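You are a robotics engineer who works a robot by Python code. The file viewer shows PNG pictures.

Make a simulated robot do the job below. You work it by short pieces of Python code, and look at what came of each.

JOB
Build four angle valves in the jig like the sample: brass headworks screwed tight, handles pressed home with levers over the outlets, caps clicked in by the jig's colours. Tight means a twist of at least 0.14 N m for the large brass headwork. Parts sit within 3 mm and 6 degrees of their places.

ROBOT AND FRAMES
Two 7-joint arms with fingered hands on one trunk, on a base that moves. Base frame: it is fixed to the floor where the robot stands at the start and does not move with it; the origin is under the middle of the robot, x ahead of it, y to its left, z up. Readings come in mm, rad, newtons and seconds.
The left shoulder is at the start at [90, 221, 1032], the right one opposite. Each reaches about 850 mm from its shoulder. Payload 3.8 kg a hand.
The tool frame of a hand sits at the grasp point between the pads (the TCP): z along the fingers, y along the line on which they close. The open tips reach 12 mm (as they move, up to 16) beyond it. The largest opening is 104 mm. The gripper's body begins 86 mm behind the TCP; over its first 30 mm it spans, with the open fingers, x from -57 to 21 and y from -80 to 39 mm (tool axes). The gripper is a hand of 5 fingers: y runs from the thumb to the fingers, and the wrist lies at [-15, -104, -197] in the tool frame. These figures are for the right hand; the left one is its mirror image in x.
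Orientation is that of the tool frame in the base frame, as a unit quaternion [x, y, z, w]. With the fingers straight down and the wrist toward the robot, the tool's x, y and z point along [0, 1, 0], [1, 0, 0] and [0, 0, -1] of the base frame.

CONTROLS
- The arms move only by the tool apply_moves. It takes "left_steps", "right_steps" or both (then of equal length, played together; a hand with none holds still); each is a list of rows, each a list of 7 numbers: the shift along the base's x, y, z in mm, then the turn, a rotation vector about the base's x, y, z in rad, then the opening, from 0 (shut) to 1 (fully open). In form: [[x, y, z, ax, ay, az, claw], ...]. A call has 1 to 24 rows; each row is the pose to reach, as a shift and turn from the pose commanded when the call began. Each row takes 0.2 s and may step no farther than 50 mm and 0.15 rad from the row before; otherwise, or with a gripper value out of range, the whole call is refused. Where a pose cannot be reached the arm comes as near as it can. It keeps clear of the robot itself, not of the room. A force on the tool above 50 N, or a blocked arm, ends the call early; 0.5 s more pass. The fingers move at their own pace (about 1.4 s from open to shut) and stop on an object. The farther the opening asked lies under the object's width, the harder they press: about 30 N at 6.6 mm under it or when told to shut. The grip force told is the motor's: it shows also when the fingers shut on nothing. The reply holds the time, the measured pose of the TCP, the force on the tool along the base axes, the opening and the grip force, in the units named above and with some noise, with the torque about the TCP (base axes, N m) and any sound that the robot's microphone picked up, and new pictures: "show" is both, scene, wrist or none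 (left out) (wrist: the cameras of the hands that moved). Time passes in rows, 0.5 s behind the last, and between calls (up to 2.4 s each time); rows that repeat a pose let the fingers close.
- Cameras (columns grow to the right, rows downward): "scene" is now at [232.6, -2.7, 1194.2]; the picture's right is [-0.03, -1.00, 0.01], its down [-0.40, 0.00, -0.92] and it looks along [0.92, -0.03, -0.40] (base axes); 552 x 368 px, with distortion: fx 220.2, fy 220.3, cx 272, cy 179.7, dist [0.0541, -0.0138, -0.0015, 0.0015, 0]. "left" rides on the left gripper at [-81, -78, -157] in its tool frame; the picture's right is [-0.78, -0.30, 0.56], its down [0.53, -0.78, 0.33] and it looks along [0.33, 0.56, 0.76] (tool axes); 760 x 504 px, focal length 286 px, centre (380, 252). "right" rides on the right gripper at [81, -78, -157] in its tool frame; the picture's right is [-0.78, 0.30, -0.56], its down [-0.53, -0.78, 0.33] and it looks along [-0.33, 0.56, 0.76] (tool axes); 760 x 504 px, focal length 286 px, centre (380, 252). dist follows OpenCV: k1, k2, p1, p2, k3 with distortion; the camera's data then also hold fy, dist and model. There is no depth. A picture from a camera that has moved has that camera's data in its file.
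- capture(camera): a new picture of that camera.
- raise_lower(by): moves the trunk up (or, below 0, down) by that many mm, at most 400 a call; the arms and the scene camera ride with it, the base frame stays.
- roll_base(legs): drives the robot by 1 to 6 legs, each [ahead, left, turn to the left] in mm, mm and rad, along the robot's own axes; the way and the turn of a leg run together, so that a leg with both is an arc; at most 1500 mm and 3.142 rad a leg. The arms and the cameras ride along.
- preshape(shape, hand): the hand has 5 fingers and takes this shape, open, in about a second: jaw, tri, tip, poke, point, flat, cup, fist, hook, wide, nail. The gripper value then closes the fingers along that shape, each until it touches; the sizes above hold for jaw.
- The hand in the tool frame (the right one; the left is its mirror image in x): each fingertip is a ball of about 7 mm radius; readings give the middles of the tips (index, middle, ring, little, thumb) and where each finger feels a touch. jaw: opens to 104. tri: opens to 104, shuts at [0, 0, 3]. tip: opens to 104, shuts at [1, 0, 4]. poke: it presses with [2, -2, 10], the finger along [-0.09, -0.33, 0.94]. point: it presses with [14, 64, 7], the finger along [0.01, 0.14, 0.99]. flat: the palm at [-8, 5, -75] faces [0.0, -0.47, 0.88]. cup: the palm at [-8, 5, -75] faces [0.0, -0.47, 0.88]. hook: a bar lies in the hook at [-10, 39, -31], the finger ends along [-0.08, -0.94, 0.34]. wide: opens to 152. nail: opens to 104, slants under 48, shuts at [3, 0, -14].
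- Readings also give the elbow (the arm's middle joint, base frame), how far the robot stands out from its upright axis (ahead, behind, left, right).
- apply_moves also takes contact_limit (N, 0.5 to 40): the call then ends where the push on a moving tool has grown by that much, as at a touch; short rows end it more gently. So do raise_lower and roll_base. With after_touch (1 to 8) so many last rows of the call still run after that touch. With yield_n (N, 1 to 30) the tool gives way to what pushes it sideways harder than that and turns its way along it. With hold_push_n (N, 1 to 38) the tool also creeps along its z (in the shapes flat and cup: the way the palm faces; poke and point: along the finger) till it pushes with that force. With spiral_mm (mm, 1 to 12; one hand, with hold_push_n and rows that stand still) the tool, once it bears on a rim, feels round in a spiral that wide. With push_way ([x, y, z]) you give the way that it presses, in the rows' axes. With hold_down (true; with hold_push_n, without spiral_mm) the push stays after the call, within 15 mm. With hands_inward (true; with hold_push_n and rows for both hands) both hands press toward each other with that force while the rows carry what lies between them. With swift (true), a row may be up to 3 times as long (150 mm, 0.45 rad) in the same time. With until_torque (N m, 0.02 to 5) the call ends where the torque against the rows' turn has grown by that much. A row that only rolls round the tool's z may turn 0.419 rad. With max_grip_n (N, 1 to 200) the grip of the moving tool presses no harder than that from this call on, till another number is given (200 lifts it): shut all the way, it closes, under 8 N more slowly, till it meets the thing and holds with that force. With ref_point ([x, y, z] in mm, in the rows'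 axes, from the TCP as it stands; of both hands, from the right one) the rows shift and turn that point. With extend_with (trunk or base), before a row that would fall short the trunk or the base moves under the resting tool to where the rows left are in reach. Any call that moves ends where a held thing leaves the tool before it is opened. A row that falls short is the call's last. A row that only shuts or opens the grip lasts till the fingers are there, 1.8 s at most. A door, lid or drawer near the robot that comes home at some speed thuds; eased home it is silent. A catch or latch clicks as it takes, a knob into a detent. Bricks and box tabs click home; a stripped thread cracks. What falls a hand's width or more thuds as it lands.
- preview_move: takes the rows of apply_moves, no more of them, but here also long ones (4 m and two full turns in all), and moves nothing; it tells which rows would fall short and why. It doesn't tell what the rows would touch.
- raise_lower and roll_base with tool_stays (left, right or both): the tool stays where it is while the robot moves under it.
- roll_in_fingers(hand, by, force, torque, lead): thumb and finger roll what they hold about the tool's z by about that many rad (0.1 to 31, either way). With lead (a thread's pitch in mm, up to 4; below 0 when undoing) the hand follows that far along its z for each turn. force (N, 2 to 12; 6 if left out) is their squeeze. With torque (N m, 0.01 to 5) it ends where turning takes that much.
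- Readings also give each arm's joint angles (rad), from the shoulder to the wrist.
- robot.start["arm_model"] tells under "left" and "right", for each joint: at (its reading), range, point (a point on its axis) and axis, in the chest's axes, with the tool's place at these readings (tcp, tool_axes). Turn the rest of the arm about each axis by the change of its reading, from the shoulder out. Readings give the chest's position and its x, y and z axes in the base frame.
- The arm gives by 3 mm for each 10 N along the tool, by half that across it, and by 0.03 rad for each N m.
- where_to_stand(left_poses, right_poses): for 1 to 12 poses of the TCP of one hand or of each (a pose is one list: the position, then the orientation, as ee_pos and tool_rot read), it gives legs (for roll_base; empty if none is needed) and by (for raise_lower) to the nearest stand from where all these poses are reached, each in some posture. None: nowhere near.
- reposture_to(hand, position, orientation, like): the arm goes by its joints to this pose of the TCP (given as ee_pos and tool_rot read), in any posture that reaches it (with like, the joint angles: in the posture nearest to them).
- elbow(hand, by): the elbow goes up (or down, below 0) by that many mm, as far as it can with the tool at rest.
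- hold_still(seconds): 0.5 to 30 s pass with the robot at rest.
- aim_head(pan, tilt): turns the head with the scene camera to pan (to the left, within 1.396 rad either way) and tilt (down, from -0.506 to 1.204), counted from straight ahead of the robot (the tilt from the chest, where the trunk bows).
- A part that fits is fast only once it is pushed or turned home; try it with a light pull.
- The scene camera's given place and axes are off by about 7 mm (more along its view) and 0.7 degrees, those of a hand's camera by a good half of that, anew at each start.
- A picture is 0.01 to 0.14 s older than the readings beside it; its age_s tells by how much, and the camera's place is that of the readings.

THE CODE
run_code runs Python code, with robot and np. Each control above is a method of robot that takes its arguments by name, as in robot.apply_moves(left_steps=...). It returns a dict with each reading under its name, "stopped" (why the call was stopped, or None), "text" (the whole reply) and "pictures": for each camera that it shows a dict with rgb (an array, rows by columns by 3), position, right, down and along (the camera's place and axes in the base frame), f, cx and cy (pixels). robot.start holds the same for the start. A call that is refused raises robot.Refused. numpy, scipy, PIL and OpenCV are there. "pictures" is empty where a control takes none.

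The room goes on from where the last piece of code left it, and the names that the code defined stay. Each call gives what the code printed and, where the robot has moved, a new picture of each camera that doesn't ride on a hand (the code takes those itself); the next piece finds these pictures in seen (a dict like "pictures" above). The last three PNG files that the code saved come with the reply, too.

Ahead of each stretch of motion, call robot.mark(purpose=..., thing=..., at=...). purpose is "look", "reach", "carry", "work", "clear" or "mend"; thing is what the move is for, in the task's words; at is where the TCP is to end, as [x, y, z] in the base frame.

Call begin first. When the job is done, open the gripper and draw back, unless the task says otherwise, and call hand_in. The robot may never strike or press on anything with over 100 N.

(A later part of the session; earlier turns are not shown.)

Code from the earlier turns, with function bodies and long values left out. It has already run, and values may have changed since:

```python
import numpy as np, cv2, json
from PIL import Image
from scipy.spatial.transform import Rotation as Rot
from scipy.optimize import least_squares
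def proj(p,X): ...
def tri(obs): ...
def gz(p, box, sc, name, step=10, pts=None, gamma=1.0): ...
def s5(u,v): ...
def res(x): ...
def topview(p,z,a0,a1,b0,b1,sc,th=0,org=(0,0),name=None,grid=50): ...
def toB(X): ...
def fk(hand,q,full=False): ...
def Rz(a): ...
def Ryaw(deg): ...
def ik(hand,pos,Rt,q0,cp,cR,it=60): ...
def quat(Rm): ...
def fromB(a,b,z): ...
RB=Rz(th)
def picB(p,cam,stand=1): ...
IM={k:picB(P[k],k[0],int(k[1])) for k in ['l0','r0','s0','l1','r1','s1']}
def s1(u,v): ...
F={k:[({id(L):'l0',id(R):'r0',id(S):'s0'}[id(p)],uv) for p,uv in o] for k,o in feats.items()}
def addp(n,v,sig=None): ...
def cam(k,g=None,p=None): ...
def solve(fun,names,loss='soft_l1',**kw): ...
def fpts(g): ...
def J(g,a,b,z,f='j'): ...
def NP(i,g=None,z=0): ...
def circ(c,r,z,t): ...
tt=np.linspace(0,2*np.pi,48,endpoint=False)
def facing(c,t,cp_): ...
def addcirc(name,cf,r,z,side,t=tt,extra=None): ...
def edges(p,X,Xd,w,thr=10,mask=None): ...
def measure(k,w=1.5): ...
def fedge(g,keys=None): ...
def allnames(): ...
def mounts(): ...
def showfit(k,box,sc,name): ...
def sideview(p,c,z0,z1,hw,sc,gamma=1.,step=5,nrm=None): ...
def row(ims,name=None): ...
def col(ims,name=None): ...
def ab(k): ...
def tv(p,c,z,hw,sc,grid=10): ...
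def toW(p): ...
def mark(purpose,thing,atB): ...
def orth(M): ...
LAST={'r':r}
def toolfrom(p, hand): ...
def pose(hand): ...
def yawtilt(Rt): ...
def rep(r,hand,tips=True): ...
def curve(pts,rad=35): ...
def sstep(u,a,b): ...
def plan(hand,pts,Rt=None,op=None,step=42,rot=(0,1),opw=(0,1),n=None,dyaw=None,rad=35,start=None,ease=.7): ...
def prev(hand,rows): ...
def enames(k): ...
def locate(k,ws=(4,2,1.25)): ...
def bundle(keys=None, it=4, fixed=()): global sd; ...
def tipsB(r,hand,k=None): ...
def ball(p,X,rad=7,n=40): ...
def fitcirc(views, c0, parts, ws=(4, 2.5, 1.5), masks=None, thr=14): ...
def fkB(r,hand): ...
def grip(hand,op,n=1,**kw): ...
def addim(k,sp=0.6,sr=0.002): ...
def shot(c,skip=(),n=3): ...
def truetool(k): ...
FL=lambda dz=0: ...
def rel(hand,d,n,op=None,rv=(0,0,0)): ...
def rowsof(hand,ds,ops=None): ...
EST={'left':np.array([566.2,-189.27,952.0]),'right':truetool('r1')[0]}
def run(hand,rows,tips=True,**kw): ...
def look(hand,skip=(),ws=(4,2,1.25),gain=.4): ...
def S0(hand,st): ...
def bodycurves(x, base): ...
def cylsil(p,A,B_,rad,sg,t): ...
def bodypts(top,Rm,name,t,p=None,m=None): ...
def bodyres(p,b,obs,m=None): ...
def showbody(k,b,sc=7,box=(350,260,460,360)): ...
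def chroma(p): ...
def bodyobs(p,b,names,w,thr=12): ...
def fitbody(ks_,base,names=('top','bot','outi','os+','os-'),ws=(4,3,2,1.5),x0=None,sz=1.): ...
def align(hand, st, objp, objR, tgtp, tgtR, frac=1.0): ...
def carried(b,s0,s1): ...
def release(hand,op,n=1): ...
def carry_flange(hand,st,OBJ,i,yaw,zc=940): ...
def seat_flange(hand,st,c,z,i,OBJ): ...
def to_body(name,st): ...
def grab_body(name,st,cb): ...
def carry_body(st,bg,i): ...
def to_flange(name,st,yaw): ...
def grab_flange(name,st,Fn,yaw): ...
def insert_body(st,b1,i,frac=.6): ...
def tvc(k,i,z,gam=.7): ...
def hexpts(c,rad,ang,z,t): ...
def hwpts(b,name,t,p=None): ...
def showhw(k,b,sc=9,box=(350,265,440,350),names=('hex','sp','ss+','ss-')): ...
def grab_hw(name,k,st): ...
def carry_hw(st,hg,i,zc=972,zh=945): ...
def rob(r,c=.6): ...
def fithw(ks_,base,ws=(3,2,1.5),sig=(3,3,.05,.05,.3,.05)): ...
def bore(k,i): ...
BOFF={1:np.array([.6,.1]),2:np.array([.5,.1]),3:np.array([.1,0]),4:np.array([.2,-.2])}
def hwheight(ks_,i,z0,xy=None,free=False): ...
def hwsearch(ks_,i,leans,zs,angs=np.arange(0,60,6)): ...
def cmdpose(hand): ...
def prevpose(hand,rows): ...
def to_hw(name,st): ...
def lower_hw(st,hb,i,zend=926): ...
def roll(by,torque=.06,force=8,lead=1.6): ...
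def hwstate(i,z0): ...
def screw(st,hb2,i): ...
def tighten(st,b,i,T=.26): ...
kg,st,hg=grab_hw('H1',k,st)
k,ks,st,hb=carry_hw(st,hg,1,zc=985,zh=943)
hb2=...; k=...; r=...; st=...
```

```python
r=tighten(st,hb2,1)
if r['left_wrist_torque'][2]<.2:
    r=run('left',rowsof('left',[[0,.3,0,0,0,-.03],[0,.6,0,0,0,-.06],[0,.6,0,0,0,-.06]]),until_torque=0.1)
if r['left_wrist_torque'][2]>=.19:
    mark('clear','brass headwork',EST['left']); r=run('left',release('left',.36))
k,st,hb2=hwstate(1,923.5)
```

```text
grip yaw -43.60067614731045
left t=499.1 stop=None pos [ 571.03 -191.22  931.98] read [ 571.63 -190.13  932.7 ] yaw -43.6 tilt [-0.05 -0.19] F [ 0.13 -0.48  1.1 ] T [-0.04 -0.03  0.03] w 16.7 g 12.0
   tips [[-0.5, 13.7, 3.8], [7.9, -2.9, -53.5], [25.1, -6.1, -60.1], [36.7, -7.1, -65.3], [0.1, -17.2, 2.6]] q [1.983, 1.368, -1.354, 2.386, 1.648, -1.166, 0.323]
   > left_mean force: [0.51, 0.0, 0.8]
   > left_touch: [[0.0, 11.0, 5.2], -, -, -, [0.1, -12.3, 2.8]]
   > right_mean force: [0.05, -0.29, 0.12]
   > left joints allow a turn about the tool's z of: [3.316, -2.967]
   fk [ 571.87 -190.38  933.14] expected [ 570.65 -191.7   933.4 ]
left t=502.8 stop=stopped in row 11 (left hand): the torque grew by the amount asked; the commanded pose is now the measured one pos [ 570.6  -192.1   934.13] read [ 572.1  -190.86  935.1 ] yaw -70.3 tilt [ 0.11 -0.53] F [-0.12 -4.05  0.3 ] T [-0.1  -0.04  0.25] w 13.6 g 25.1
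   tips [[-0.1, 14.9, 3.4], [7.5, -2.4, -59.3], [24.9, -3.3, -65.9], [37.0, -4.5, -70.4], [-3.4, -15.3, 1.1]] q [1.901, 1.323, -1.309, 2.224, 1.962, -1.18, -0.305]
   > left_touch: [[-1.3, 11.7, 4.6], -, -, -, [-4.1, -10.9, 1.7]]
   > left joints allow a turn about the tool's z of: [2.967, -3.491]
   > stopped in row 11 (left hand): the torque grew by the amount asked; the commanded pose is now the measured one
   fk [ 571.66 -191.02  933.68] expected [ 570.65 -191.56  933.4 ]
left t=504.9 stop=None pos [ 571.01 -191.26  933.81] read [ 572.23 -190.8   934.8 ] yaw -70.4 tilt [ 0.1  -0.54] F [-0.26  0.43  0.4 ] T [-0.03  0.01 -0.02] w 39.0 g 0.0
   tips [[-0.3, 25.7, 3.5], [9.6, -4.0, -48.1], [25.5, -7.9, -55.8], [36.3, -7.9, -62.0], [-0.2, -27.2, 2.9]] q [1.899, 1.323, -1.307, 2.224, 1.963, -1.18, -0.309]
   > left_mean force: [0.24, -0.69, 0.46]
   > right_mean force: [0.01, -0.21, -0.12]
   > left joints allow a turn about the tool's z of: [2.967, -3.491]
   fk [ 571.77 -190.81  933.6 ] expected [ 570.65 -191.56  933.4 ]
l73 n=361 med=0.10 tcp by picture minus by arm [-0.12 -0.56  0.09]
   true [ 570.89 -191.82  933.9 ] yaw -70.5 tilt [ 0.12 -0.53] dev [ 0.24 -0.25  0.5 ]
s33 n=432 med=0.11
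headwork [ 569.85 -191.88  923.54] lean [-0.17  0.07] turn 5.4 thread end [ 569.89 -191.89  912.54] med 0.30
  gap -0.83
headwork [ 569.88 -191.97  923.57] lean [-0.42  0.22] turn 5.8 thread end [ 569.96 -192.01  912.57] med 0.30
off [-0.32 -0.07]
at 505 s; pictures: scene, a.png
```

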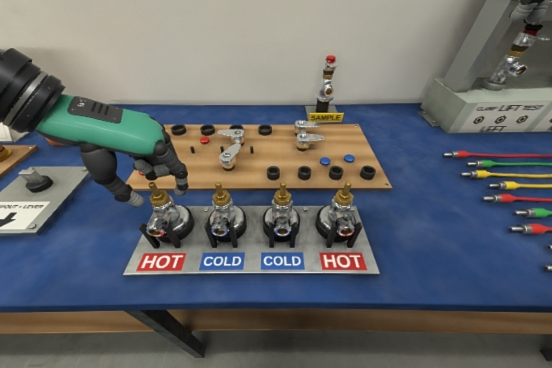

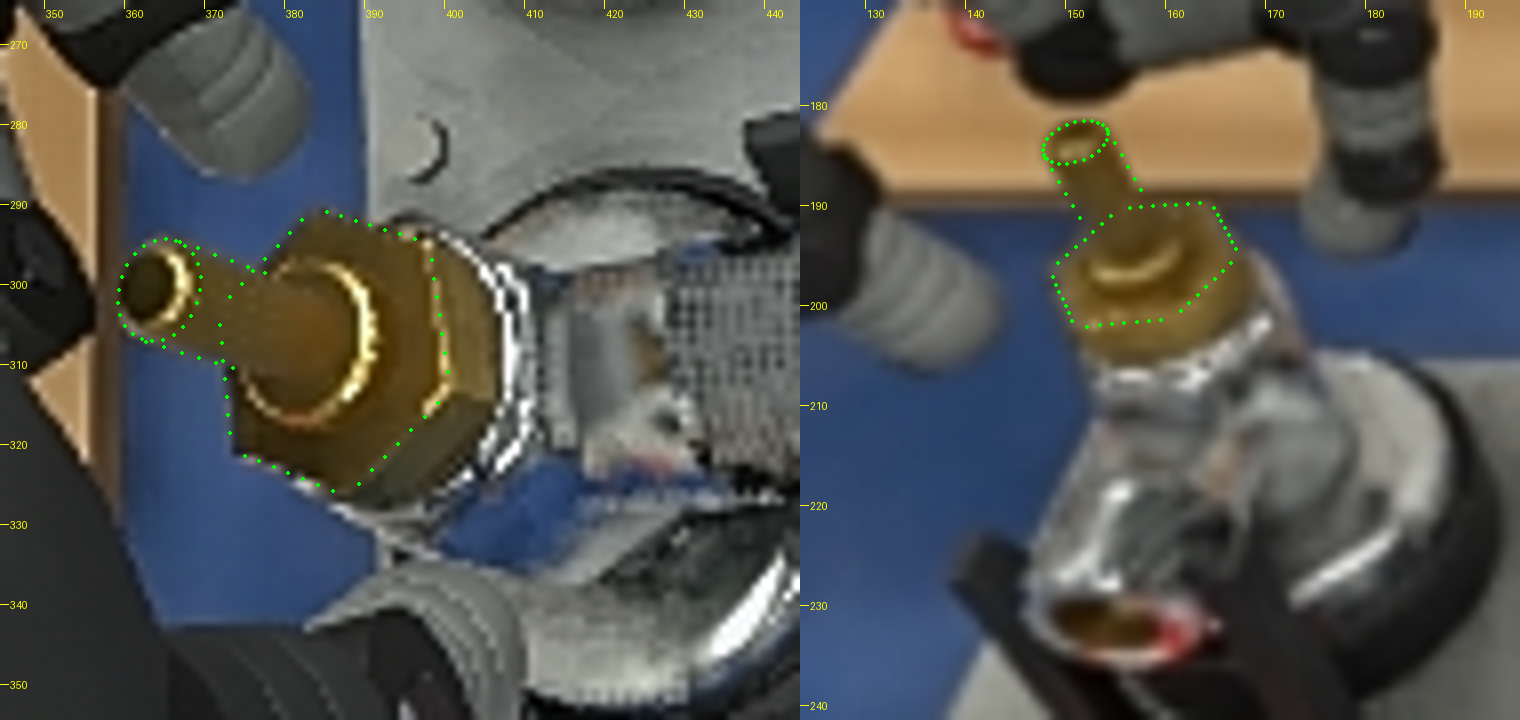

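```python
DP={'D1':np.array([715.5,-258.8]),'D2':np.array([797.7,-272.2]),'D3':np.array([779.3,-418.4]),'D4':np.array([836.6,-418.4])}
col([row([tv(cam(k_),DP[n],890.5,50,4) for k_,n in [('l13','D1'),('l9','D2'),('l18','D3'),('l18','D4')]]),
     row([tv(cam(k_),DP[n],890.5,50,4) for k_,n in [('l3','D1'),('l13','D2'),('l22','D3'),('l22','D4')]]),
     row([tv(cam(k_),DP[n],890.5,50,4) for k_,n in [('l22','D1'),('l18','D2'),('l31','D3'),('l40','D4')]])],'a.png')
Xs,e=tri([(cam(i),uv) for i,uv in F['samplecap']]);print(Xs,e)
row([sideview(cam(k_),Xs,925,1010,40,6.5) for k_ in ['l18','l31','l5']],'b.png')
```

```text
[ 952.09 -490.24  995.76] [[0.4, -0.3], [0.0, 0.0], [-0.1, 0.3], [-0.3, 0.2]]
at 505 s; pictures: a.png, b.png
```

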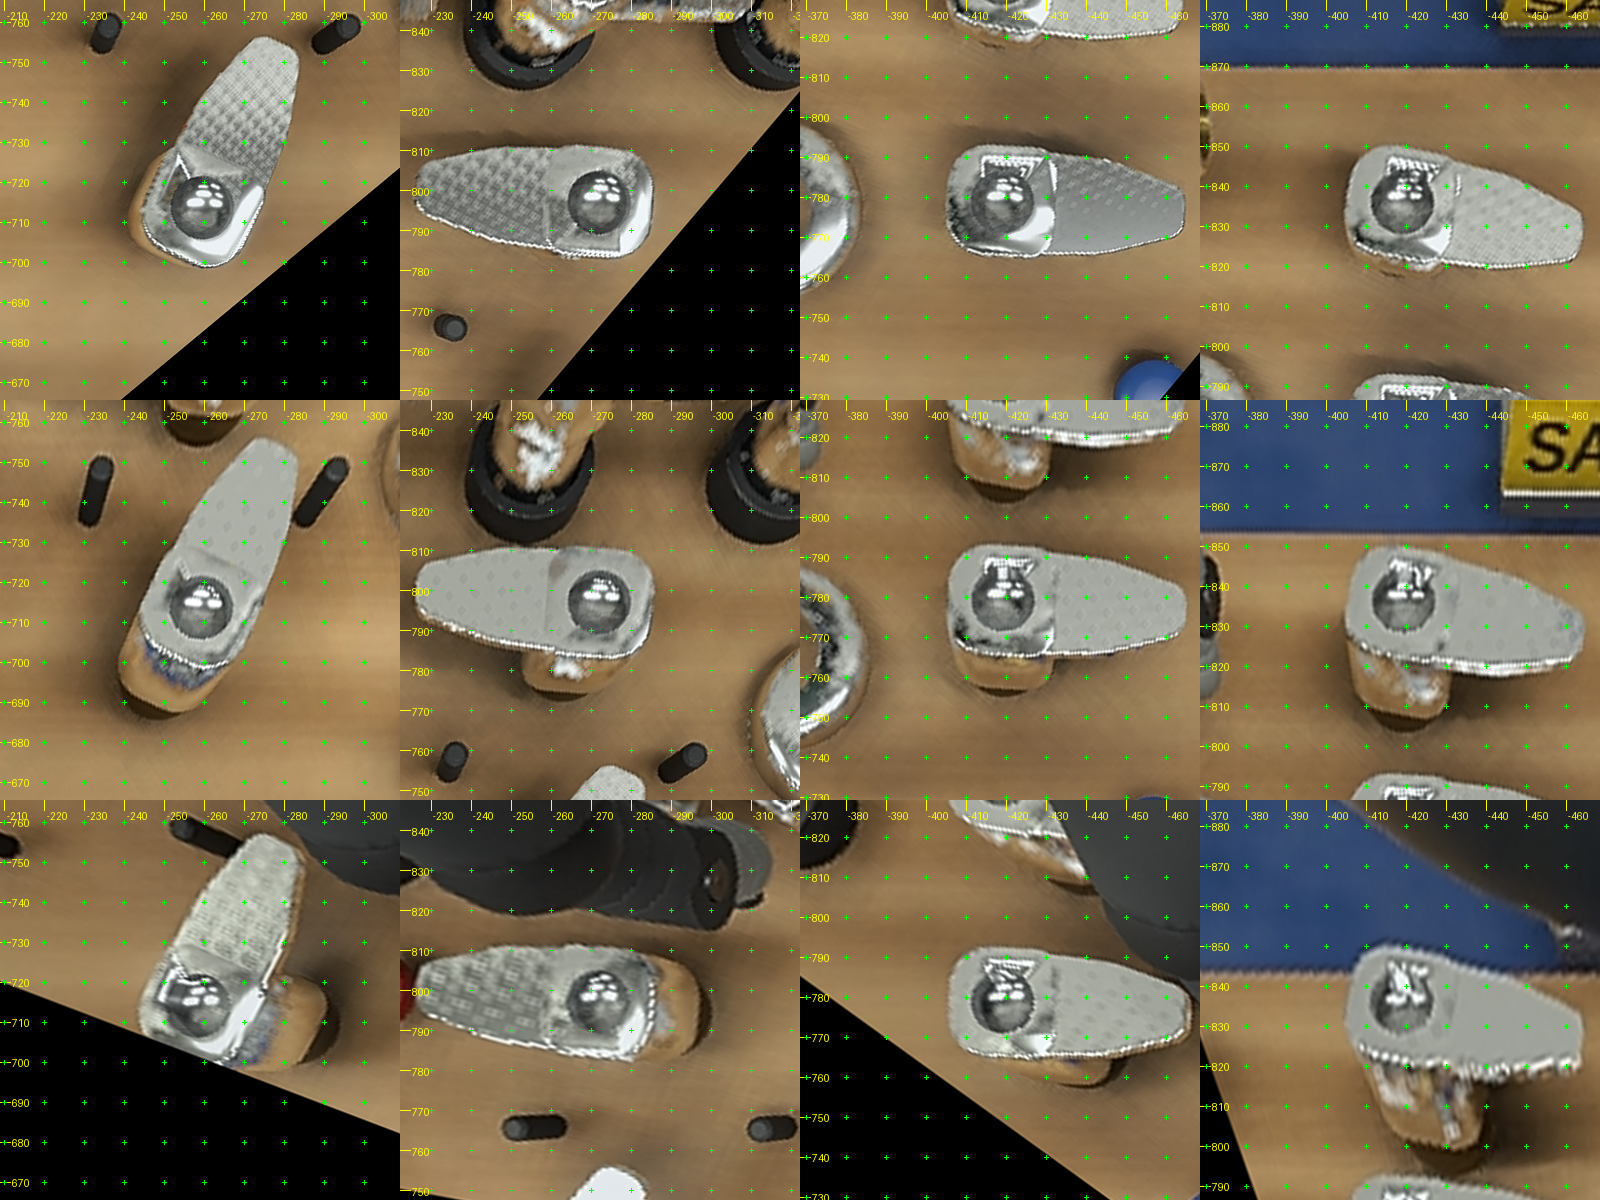

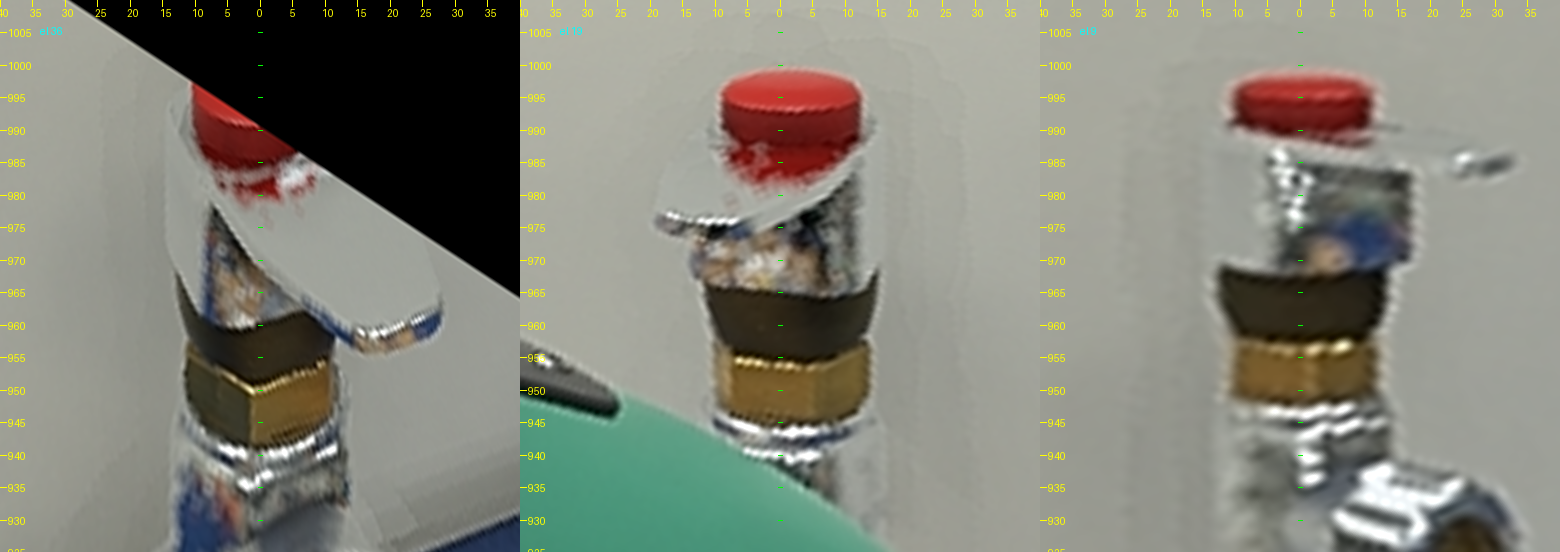

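```python
from scipy.interpolate import splprep,splev
half=np.array([(46.3,0),(46.0,3.6),(44,6.3),(36,9.3),(25,11.7),(13,13.0),(6,13.7),(-3,13.7),(-8.5,12.6),(-12.2,9),(-13.5,3.5),(-13.6,0)])
def mkout(half):
    Q=np.r_[half,half[-2::-1]*[1,-1]]; tck,_=splprep(Q.T,s=0,per=True,k=3); return tck
DM=dict(tck=mkout(half),zt=890.5,rr=7.9)
to_=np.linspace(0,1,90,endpoint=False)
def hdpts(b,name,t,m=None):
    m=m or DM; o=np.zeros_like(t); W=lambda x:b[0]+np.array(x,float)@b[1].T     # b[0]: centre of the top face; x along the lever
    if name=='out': x,y=splev(t%1,m['tck']); return W(np.stack([x,y,o],-1))
    if name=='rec': return W(np.stack([m['rr']*np.cos(t),m['rr']*np.sin(t),o],-1))
    if name=='bot': return W(np.stack([11.5*np.cos(t),11.5*np.sin(t),o-31.5],-1))
def hdobs(p,b,w,mask=None):
    out=[]
    for n in('out','rec'):
        t=to_ if n=='out' else tt
        if n=='out':
            X=hdpts(b,n,t); nn=np.cross(hdpts(b,n,t+1e-3)-X,b[1][:,2]); nn/=np.linalg.norm(nn,axis=1)[:,None]; d=p['position']-X; d/=np.linalg.norm(d,axis=1)[:,None]
            t=t[(d*nn).sum(1)<.22]
        uv,nn,ok=edges(p,hdpts(b,n,t),hdpts(b,n,t+1e-3),w,16,mask=mask)
        if ok.any(): out.append((p,n,t[ok],uv[ok],nn[ok]))
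    return out
def hdres(b,obs,m=None): return np.concatenate([((proj(p,hdpts(b,n,t,m))-uv)*nn).sum(1) for p,n,t,uv,nn in obs])
HD={'D1':[715.5,-258.8,-25.3],'D2':[797.7,-272.2,85.3],'D3':[779.3,-418.4,-94.7],'D4':[836.6,-418.4,-101.4]}
VW={'D1':['l13','l3','l2','l14','l1','l0'],'D2':['l9','l13','l14','l3','l10','l0'],'D3':['l18','l22','l19','l31','l23','r1'],'D4':['l18','l22','l19','l40','l23','r1']}
hb_of=lambda v,z:(np.array([v[0],v[1],z]),Rz(np.radians(v[2])))
for w in(3,2,1.5):
    OB={n:sum([hdobs(cam(k_),hb_of(HD[n],DM['zt']),w) for k_ in VW[n]],[]) for n in HD}
    def f(x):
        hf=half+0; hf[:,1]+=np.r_[0,x[14:24],0]; hf[[0,1,2],0]+=x[24]; hf[[8,9,10,11],0]+=x[25]; m=dict(tck=mkout(hf),rr=x[13])
        return np.r_[rob(np.concatenate([hdres(hb_of(x[3*j:3*j+3],x[12]),OB[n],m) for j,n in enumerate(HD)])),x[14:]*.5]
    o=least_squares(f,np.r_[np.ravel(list(HD.values())),DM['zt'],DM['rr'],np.zeros(12)],max_nfev=15); x=o.x
    for j,n in enumerate(HD): HD[n]=x[3*j:3*j+3]
    half[:,1]+=np.r_[0,x[14:24],0]; half[[0,1,2],0]+=x[24]; half[[8,9,10,11],0]+=x[25]; DM=dict(tck=mkout(half),zt=x[12],rr=x[13])
print(HD,DM['zt'],DM['rr'],half.T,np.median(abs(o.fun)))
def showhd(k,b,sc=7,box=None,names=('out','rec')):
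    p=cam(k); u=proj(p,b[0]+b[1][:,0]*12)[0].astype(int); hw=int(385/sc); box=box or (u[0]-hw,u[1]-hw,u[0]+hw,u[1]+hw)
    return gz(p,box,sc,None,pts=np.concatenate([proj(p,hdpts(b,n,to_ if n=='out' else tt[::2])) for n in names]))
row([showhd('l22',hb_of(HD['D3'],DM['zt'])),showhd('l3',hb_of(HD['D1'],DM['zt']))],'a.png')
def longprev(seq):
    rows=[]; p0,R0=S0('left',st); 
    for pos,yaw in seq:
        Rr=Rot.from_matrix(Ryaw(0)@R0.T); dy=np.radians(yaw-yawtilt(R0)[0])
        rows.append(list(map(float,np.r_[RB@(np.array(pos)-p0),0,0,dy,.4])))
    print(robot.preview_move(left_steps=rows)['text'].split('left fingertips')[0])
longprev([([570,-192,1000],-60),([797,-272,960],-5),([797,-272,884],-5),([797,-272,1000],-5),([680,-230,1010],40),([570,-192,1005],88),([570,-192,958],88)])
longprev([([570,-192,1000],-60),([715,-259,960],0),([715,-259,950],65),([715,-259,884],65),([715,-259,1000],65),([640,-270,1010],-10),([570,-278,1005],-92),([570,-278,958],-92)])
longprev([([570,-192,1000],-60),([836,-418,960],-11),([836,-418,884],-11),([836,-418,1000],-11),([570,-450,1005],-92),([570,-450,958],-92)])
```

```text
{'D1': array([ 713.6 , -259.21,  -25.24]), 'D2': array([ 797.12, -271.95,   85.17]), 'D3': array([ 779.07, -418.98,  -93.48]), 'D4': array([ 836.04, -418.99, -101.55])} 890.5348695459561 7.887756461738023 [[ 45.61  45.31  43.31  36.    25.    13.     6.    -3.    -8.22 -11.92 -13.22 -13.32]
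 [  0.     4.2    6.09   8.72  11.68  12.54  13.51  13.44  12.46   9.07   6.13   0.  ]] 0.21600929961394866
every row is in reach

every row is in reach

every row is in reach
at 505 s; pictures: scene, a.png
```

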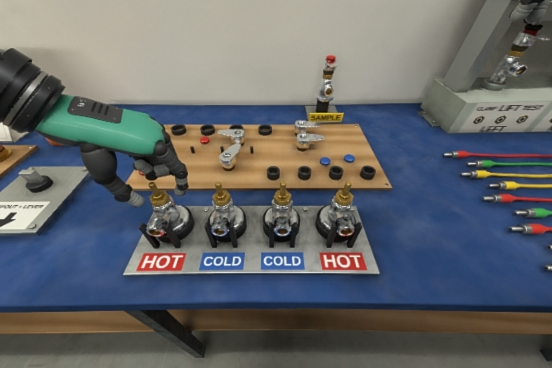

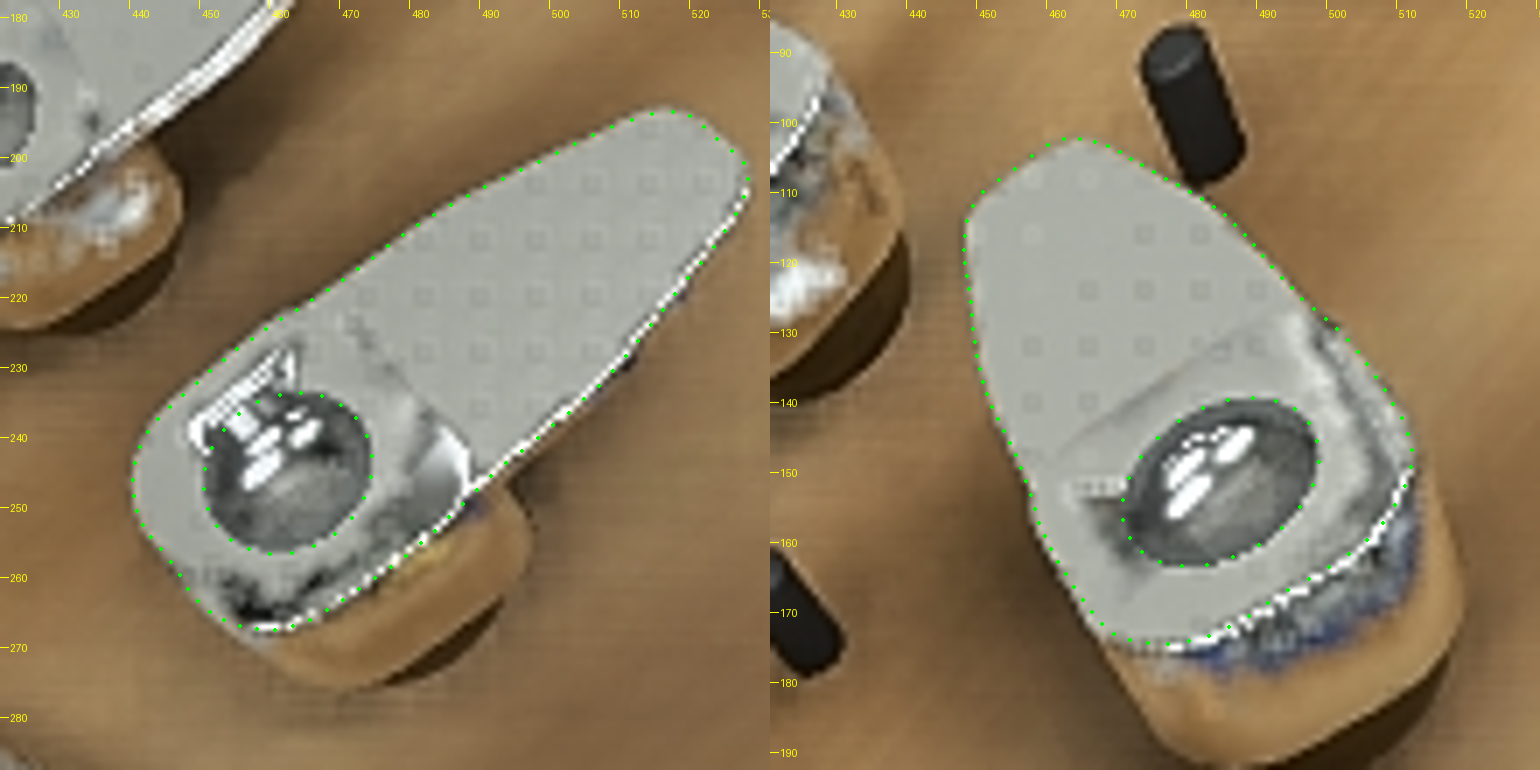

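```python
def fithd(ks_,base,ws=(3,2,1.5),sig=(3,3,.05,.05,.3,.05)):
    ps=[cam(k) for k in ks_]; x=np.zeros(6); sig=np.array(sig)
    for w in ws:
        obs=sum([hdobs(p,bodycurves(x,base),w if p['cam']!='s' else min(w,1.5)) for p in ps],[])
        o=least_squares(lambda x:np.r_[rob(hdres(bodycurves(x,base),obs)),x/sig*.5],x,x_scale=[1,1,.02,.02,.02,1]); x=o.x
    b=bodycurves(x,base); print('handle top',b[0],'lean',np.degrees(b[1][:2,2]),'lever %.1f'%(np.degrees(np.arctan2(b[1][1,0],b[1][0,0]))%360),'bottom',b[0]-31.5*b[1][:,2],'n',len(o.fun),'med %.2f'%np.median(abs(o.fun)))
    return b
def planyaw(hand,pts,yaw,op,start,**kw):
    # like plan, but turns the stated way round even past 180 degrees
    rows=plan(hand,pts,yaw,op,start=start,**kw); return rows
def to_handle(name,st,yaw,zc=995,rot=(.2,.9)):
    c=np.array(HD[name][:2]); tgt=np.r_[c,913]
    rows=plan('left',[np.r_[EST['left'][:2],zc],np.r_[c-[12,0],zc-10],tgt],yaw,.4,rot=rot,start=S0('left',st),step=42,rad=35); assert 'every row' in prev('left',rows)
    mark('reach','handle',tgt)
    for j in range(0,len(rows),24):
        base=np.array(rows[j-1][:6]) if j else np.zeros(6); r=run('left',[list(np.array(x[:6])-base)+[x[6]] for x in rows[j:j+24]],tips=False)
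    k,st=look('left',gain=.6); b=fithd([k],hb_of(HD[name],DM['zt']),sig=(3,3,.002,.002,.3,.05)); showhd(k,b).save('a.png')
    return k,st,b
def grab_handle(st,b,yaw):
    tgt=np.r_[b[0][:2]+Ryaw(yaw)[:2,0]*.3+Ryaw(yaw)[:2,1]*.5+b[1][:2,0]*.5,884.7]; mark('reach','handle',tgt)
    rows=plan('left',[tgt],yaw,start=S0('left',st),step=13); rows+=[rows[-1][:6]+[0.0]]*3
    r=run('left',rows,max_grip_n=14)
    k,st=look('left'); b=fithd([k],b,sig=(3,3,.02,.02,.3,.05)); print('in tool',st[1].T@(b[0]-st[0])); showhd(k,b).save('b.png')
    return k,st,b
k,st,db=to_handle('D3',st,-3.5)
assert np.linalg.norm(db[0][:2]-HD['D3'][:2])<2
kg,st,dg=grab_handle(st,db,-3.5)
```

```text
preview: 15 every row is in reach
left fingertips at the last pose, as now bent (base frame): [[905.0, -88.0, 910.0], [873.0, -89.0, 962.0], [865.0, -75.0, 970.0], [861.0, -65.0, 976.0], [854.0, -105.0, 911.0]]
left t=508.4 stop=None pos [ 779.35 -417.84  913.33] read [ 780.91 -415.67  912.8 ] yaw -3.9 tilt [-0.22  0.04] F [ 0.11 -0.26 -0.5 ] T [-0.01 -0.01  0.01] w 41.7 g 0.0
   > left joints allow a turn about the tool's z of: [1.745, -1.047]
   fk [ 779.37 -416.23  912.89] expected [ 779.07 -418.98  913.  ]
l74 n=124 med=0.12 tcp by picture minus by arm [ 1.13  0.46 -0.81]
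   true [ 780.48 -417.38  912.51] yaw -3.9 tilt [-0.35  0.16] dev [ 1.41  1.59 -0.49]
handle top [ 778.6  -418.65  890.54] lean [ 0.01 -0.03] lever 267.4 bottom [ 778.6  -418.63  859.04] n 99 med 0.26
left t=511.1 stop=None pos [ 778.92 -419.09  884.99] read [ 779.59 -418.15  885.2 ] yaw -3.5 tilt [0.11 0.03] F [ 0.35  0.07 -0.4 ] T [-0.01 -0.02 -0.02] w 25.3 g 6.4
   tips [[-0.3, 20.2, 4.1], [9.4, -4.1, -52.5], [24.8, -6.8, -60.1], [35.6, -9.4, -67.3], [0.2, -18.8, 2.6]] q [2.033, 0.173, -1.674, 1.36, 1.155, -1.283, 1.225]
   > left_mean force: [-0.02, 0.34, 0.22]
   > left_touch: [[-1.7, 15.1, 3.8], -, -, -, [-2.5, -13.9, 2.1]]
   > right_mean force: [0.01, -0.16, -0.22]
   > left joints allow a turn about the tool's z of: [1.745, -1.047]
   fk [ 779.13 -418.14  886.34] expected [ 779.1  -418.88  884.7 ]
l75 n=118 med=0.13 tcp by picture minus by arm [0.64 0.32 1.06]
   true [ 779.57 -418.77  886.05] yaw -3.4 tilt [0.24 0.16] dev [0.47 0.11 1.35]
handle top [ 777.42 -419.14  890.54] lean [ 0.12 -0.83] lever 271.1 bottom [ 777.36 -418.69  859.05] n 89 med 0.45
in tool [-0.49 -2.1  -4.5 ]
at 511 s; pictures: scene, a.png, b.png
```

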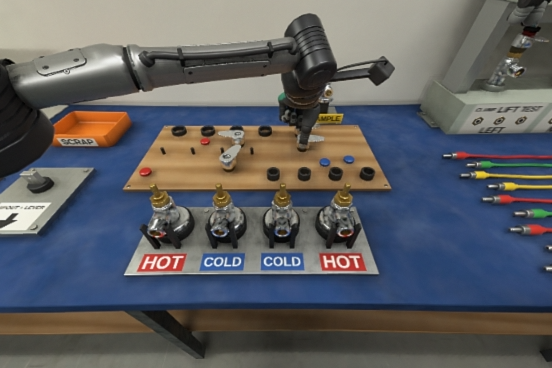

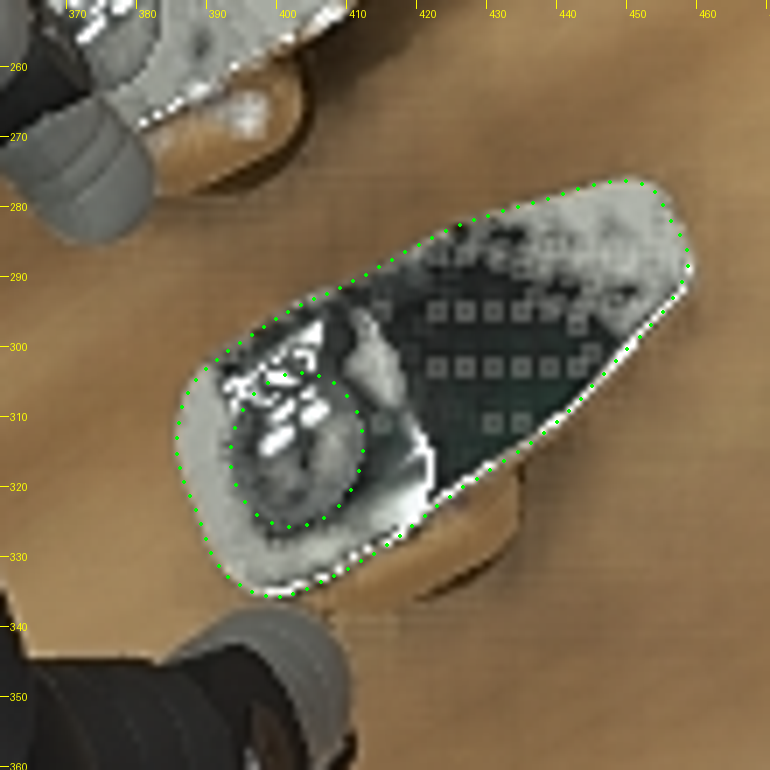

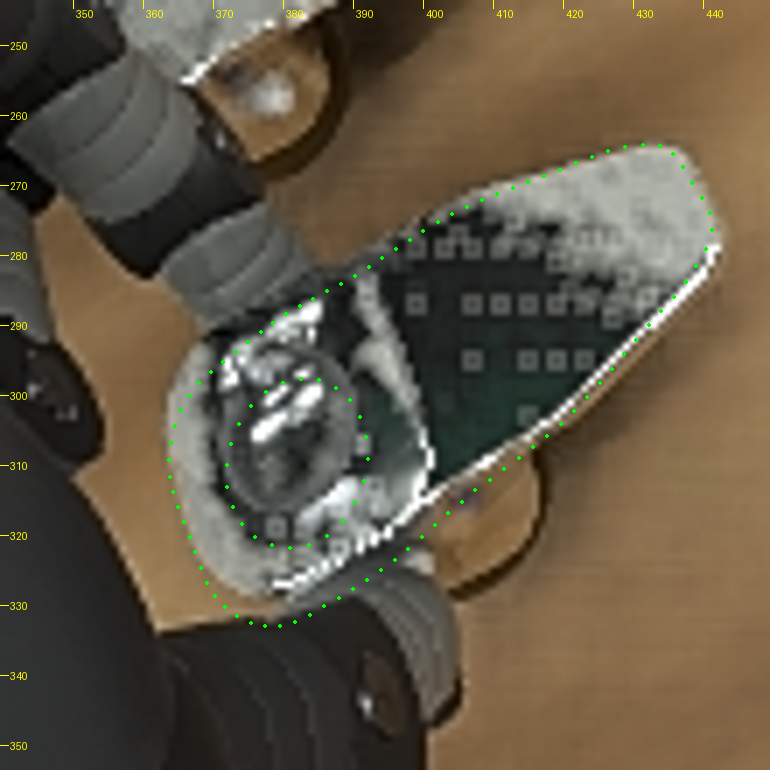

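```python
kg,st=look('left')
dg=fithd([kg],hb_of([780.5,-418.6,266.5],DM['zt']),ws=(2,1.5),sig=(3,3,.02,.02,.3,.05))
print('in tool',st[1].T@(dg[0]-st[0]))
showhd(kg,dg).save('a.png')
Image.fromarray(IM[kg]['rgb'] if isinstance(IM[kg],dict) else IM[kg]).save('b.png')
print(LAST['r']['text'])
```

```text
l76 n=117 med=0.13 tcp by picture minus by arm [0.66 0.32 1.05]
   true [ 779.58 -418.77  886.04] yaw -3.4 tilt [0.24 0.16] dev [0.29 0.07 0.8 ]
handle top [ 780.66 -419.65  890.54] lean [ 0.85 -1.18] lever 265.7 bottom [ 780.19 -419.    859.05] n 97 med 0.20
in tool [-0.8   1.15 -4.5 ]
time: 511.1
left_ee_pos: [879.3, -97.2, 885.2]
left_tool_rot: [0.584, 0.812, 0.003, 0.001]
left_ft_force: [0.3, 0.2, -0.4]
left_mean force: [-0.02, 0.34, 0.22]
left_wrist_torque: [0.0, -0.02, -0.02]
left_grip_width: 25.3
left_grasp_force: 6.4
left_shape: tip
left_fingertips: [[-0.3, 20.2, 4.1], [9.4, -4.1, -52.5], [24.8, -6.8, -60.1], [35.6, -9.4, -67.3], [0.2, -18.8, 2.6]]
left_touch: [[-1.7, 15.1, 3.8], -, -, -, [-2.5, -13.9, 2.1]]
left_joint angles: [2.033, 0.173, -1.674, 1.36, 1.155, -1.283, 1.225]
left_elbow: [524.5, 99.0, 1089.9]
right_ee_pos: [791.0, -349.3, 1119.3]
right_tool_rot: [0.564, 0.826, 0.0, 0.0]
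right_ft_force: [-0.6, 0.0, 0.2]
right_mean force: [0.01, -0.16, -0.22]
right_wrist_torque: [-0.02, 0.05, -0.02]
right_grip_width: 102.1
right_grasp_force: 0.0
right_shape: tri
right_fingertips: [[7.8, 58.2, 3.0], [-9.4, 58.1, 3.3], [-25.0, -8.6, -55.4], [-35.7, -7.5, -61.8], [-0.1, -60.0, 2.9]]
right_joint angles: [1.887, 1.073, -0.67, 1.974, -1.705, 1.995, -2.398]
right_elbow: [659.3, -611.3, 1068.5]
left joints allow a turn about the tool's z of: [1.745, -1.047]
trunk travel left (down, up): [-128.0, 329.0]
robot x, y, heading: [266.6, -264.1, 0.37]
stands out: [680.0, 392.0, 355.0, 548.0]
chest position: [309.4, -245.6, 1048.1]
chest axes: [[0.8957, 0.3491, -0.2755], [-0.3631, 0.9317, 0.0001], [0.2567, 0.1, 0.9613]]
head pan, tilt: [0.0, 0.497]
at 511 s; pictures: a.png, b.png
```

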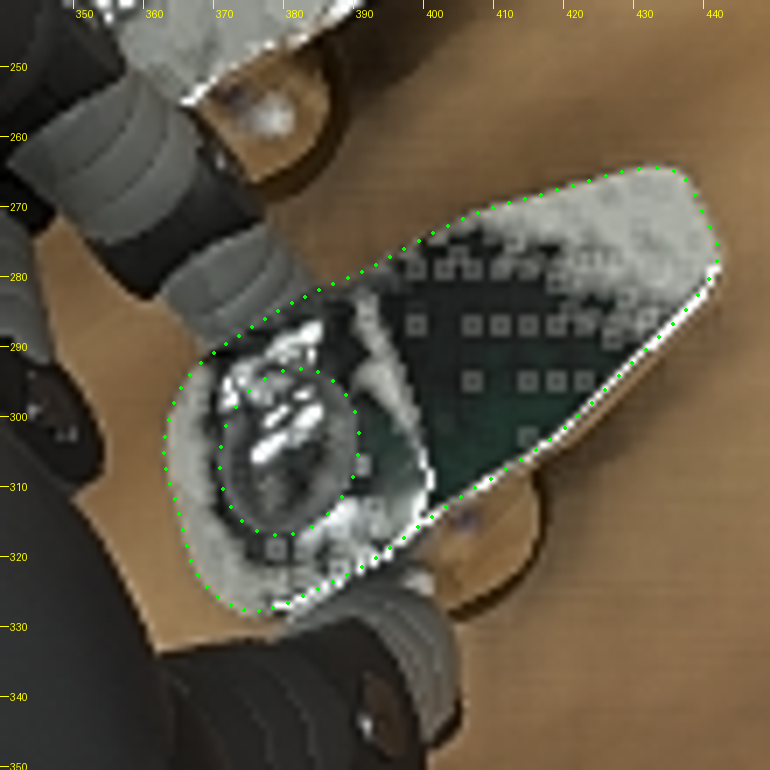

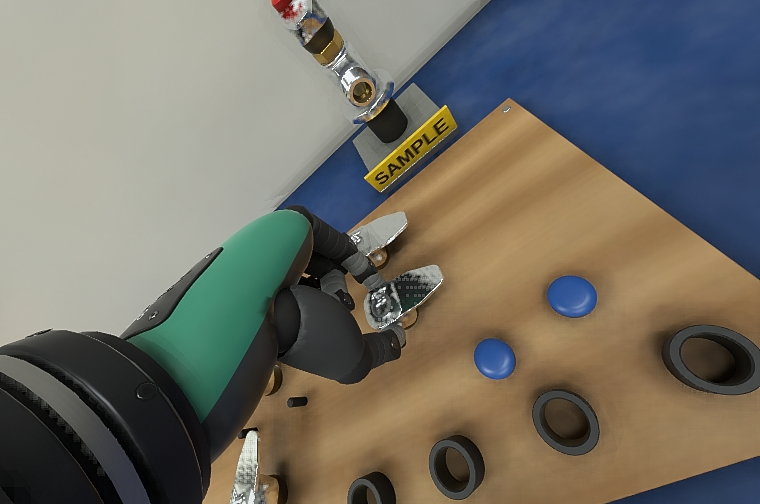

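```python
def lever(b): return np.degrees(np.arctan2(b[1][1,0],b[1][0,0]))%360
def hd_goal(b,st,xy,zbot,lev=178.):
    # tool pose that puts the held handle upright with its bottom centre at xy,zbot
    Rh=Rz(np.radians(lev)); D=Rh@b[1].T; top=np.r_[xy,zbot+31.5]
    return top+D@(st[0]-b[0]), D@st[1]
pg,Rg=hd_goal(dg,st,NP(3)[:2],964)
print(pg,yawtilt(Rg))
yw=yawtilt(Rg)[0]
rows=plan('left',[np.r_[EST['left'][:2],985],np.r_[pg[:2]+[45,-12],1003],pg],yw,rot=(.2,.92),start=S0('left',st),step=36,rad=45)
rows=[[0,0,0,0,0,0,0.]]*2+rows
print(len(rows)); prev('left',rows)
mark('carry','handle',pg)
s0=st
r=run('left',rows)
k,st=look('left',gain=.6)
b=fithd([k],carried(dg,s0,st),ws=(2,1.5),sig=(2,2,.03,.03,.1,.05)); print('in tool',st[1].T@(b[0]-st[0]))
ks=shot('scene'); locate(ks)
showhd(k,b,6,names=('out','rec','bot')).save('a.png'); showhd(ks,b,8,names=('out','rec','bot')).save('b.png')
Image.fromarray(IM[k]['rgb']).save('c.png')
```

```text
[ 570.42 -362.61  990.97] (np.float64(-91.15231207429474), array([-0.98, -1.13]))
21
preview: 21 every row is in reach
left fingertips at the last pose, as now bent (base frame): [[672.0, -142.0, 987.0], [672.0, -116.0, 1044.0], [686.0, -108.0, 1052.0], [696.0, -103.0, 1058.0], [658.0, -106.0, 988.0]]
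left t=515.7 stop=None pos [ 568.15 -362.09  990.25] read [ 570.65 -362.83  989.7 ] yaw -91.1 tilt [-0.33 -0.  ] F [-0.39 -0.7  -1.5 ] T [-0.07 -0.01  0.01] w 25.7 g 14.2
   tips [[-1.3, 18.9, 4.1], [9.4, -2.7, -57.4], [24.9, -3.2, -66.4], [37.7, -6.1, -71.0], [0.1, -18.6, 2.7]] q [1.925, 0.654, -1.21, 1.922, 1.944, -1.304, -0.251]
   > left_touch: [[-2.6, 14.7, 2.1], -, -, -, [-2.5, -13.1, 1.8]]
   > left joints allow a turn about the tool's z of: [2.443, -3.665]
   fk [ 568.36 -362.81  991.58] expected [ 570.42 -362.61  990.97]
l77 n=151 med=0.07 tcp by picture minus by arm [ 0.85 -0.14  0.26]
   true [ 569.   -362.23  990.51] yaw -91.1 tilt [-0.28 -0.14] dev [-1.42  0.38 -0.46]
handle top [ 569.04 -364.19  995.01] lean [ 0.87 -3.8 ] lever 175.8 bottom [ 568.56 -362.11  963.58] n 77 med 0.45
in tool [ 0.06  1.97 -4.5 ]
s34 n=456 med=0.10
at 516 s; pictures: scene, a.png, b.png, c.png
```

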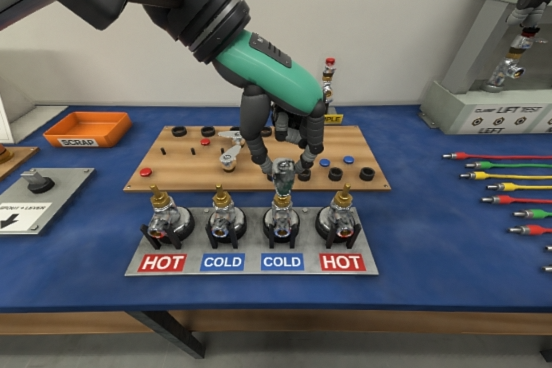

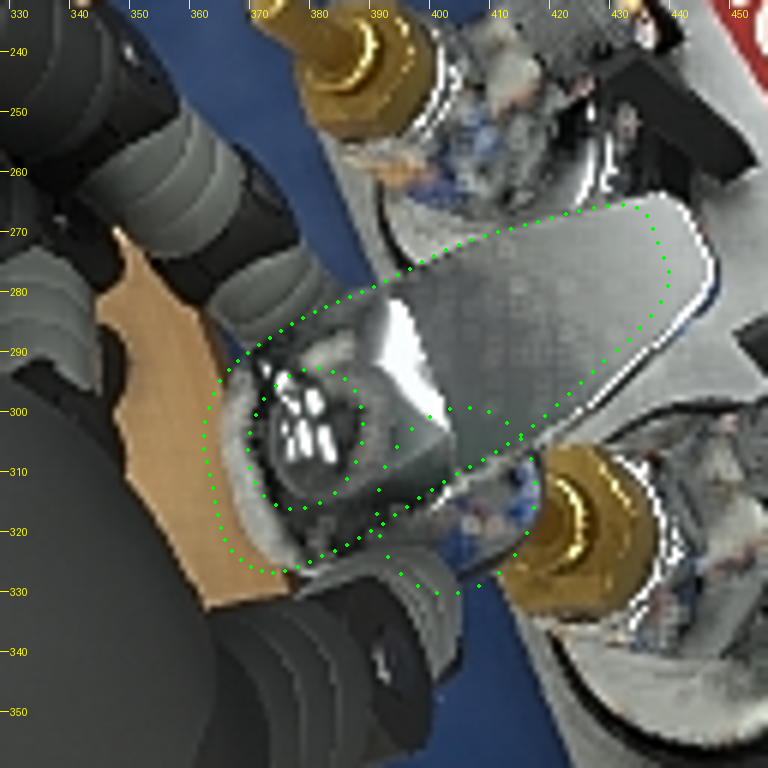

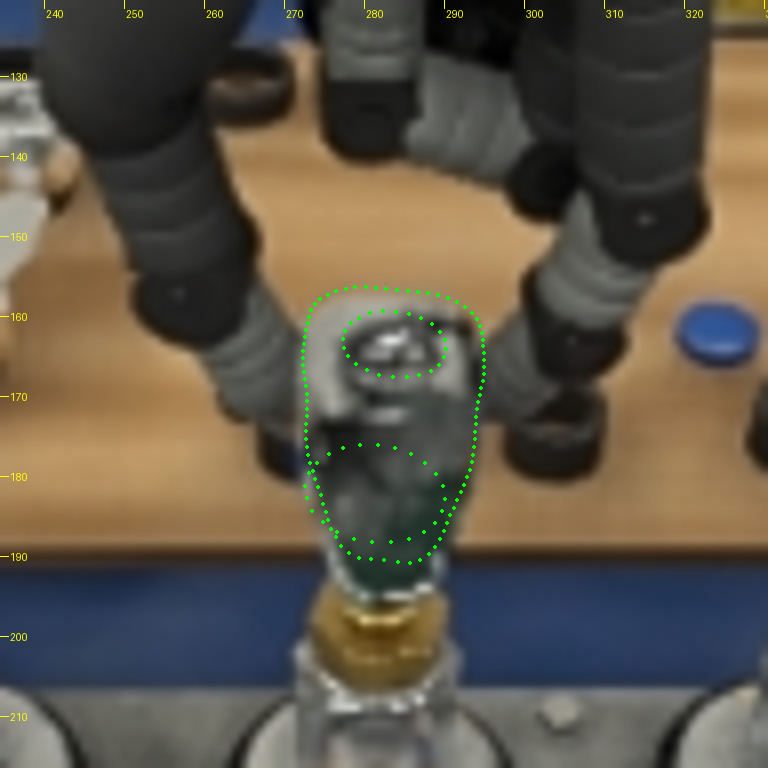

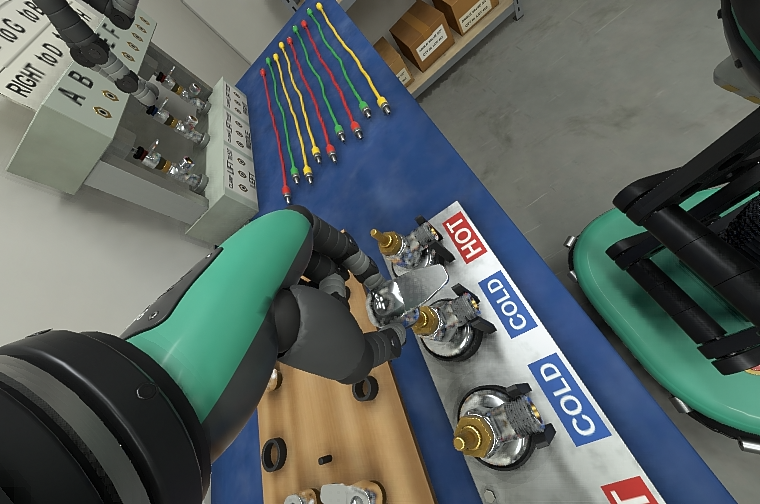

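```python
kr=shot('right'); locate(kr)
Image.fromarray(IM[kr]['rgb']).save('c.png')
def tiltb(b,dx,dy,dp=(0,0,0),piv=None):
    Rr=Rot.from_rotvec([dx,dy,0]).as_matrix(); piv=b[0] if piv is None else piv
    return (piv+Rr@(b[0]-piv)+np.array(dp),Rr@b[1])
b0=carried(dg,s0,st)
for dy,da in [(0,-2),(-.08,-1.5),(-.15,-1.5),(-.08,-3)]:
    b=fithd([k,ks],tiltb(b0,0,dy,(da,0,0),st[0]),ws=(3,2,1.5),sig=(3,3,.1,.1,.1,1))
showhd(k,b,6,names=('out','rec','bot')).save('a.png'); row([showhd(ks,b,8,names=('out','rec','bot')),showhd(kr,b,7,names=('out','rec','bot'))],'b.png')
```

```text
r5 n=273 med=0.09 tcp by picture minus by arm [ 0.05  0.7  -0.35]
handle top [ 565.82 -363.31  995.15] lean [-3.83  0.3 ] lever 177.6 bottom [ 567.92 -363.48  963.72] n 187 med 0.24
handle top [ 565.81 -363.3   995.13] lean [-4.    0.62] lever 177.6 bottom [ 568.01 -363.64  963.71] n 191 med 0.24
handle top [ 565.82 -363.31  995.12] lean [-4.05  0.61] lever 177.6 bottom [ 568.04 -363.65  963.7 ] n 190 med 0.24
handle top [ 565.83 -363.33  995.09] lean [-4.02  0.47] lever 177.7 bottom [ 568.04 -363.58  963.67] n 189 med 0.24
at 516 s; pictures: c.png, a.png, b.png
```

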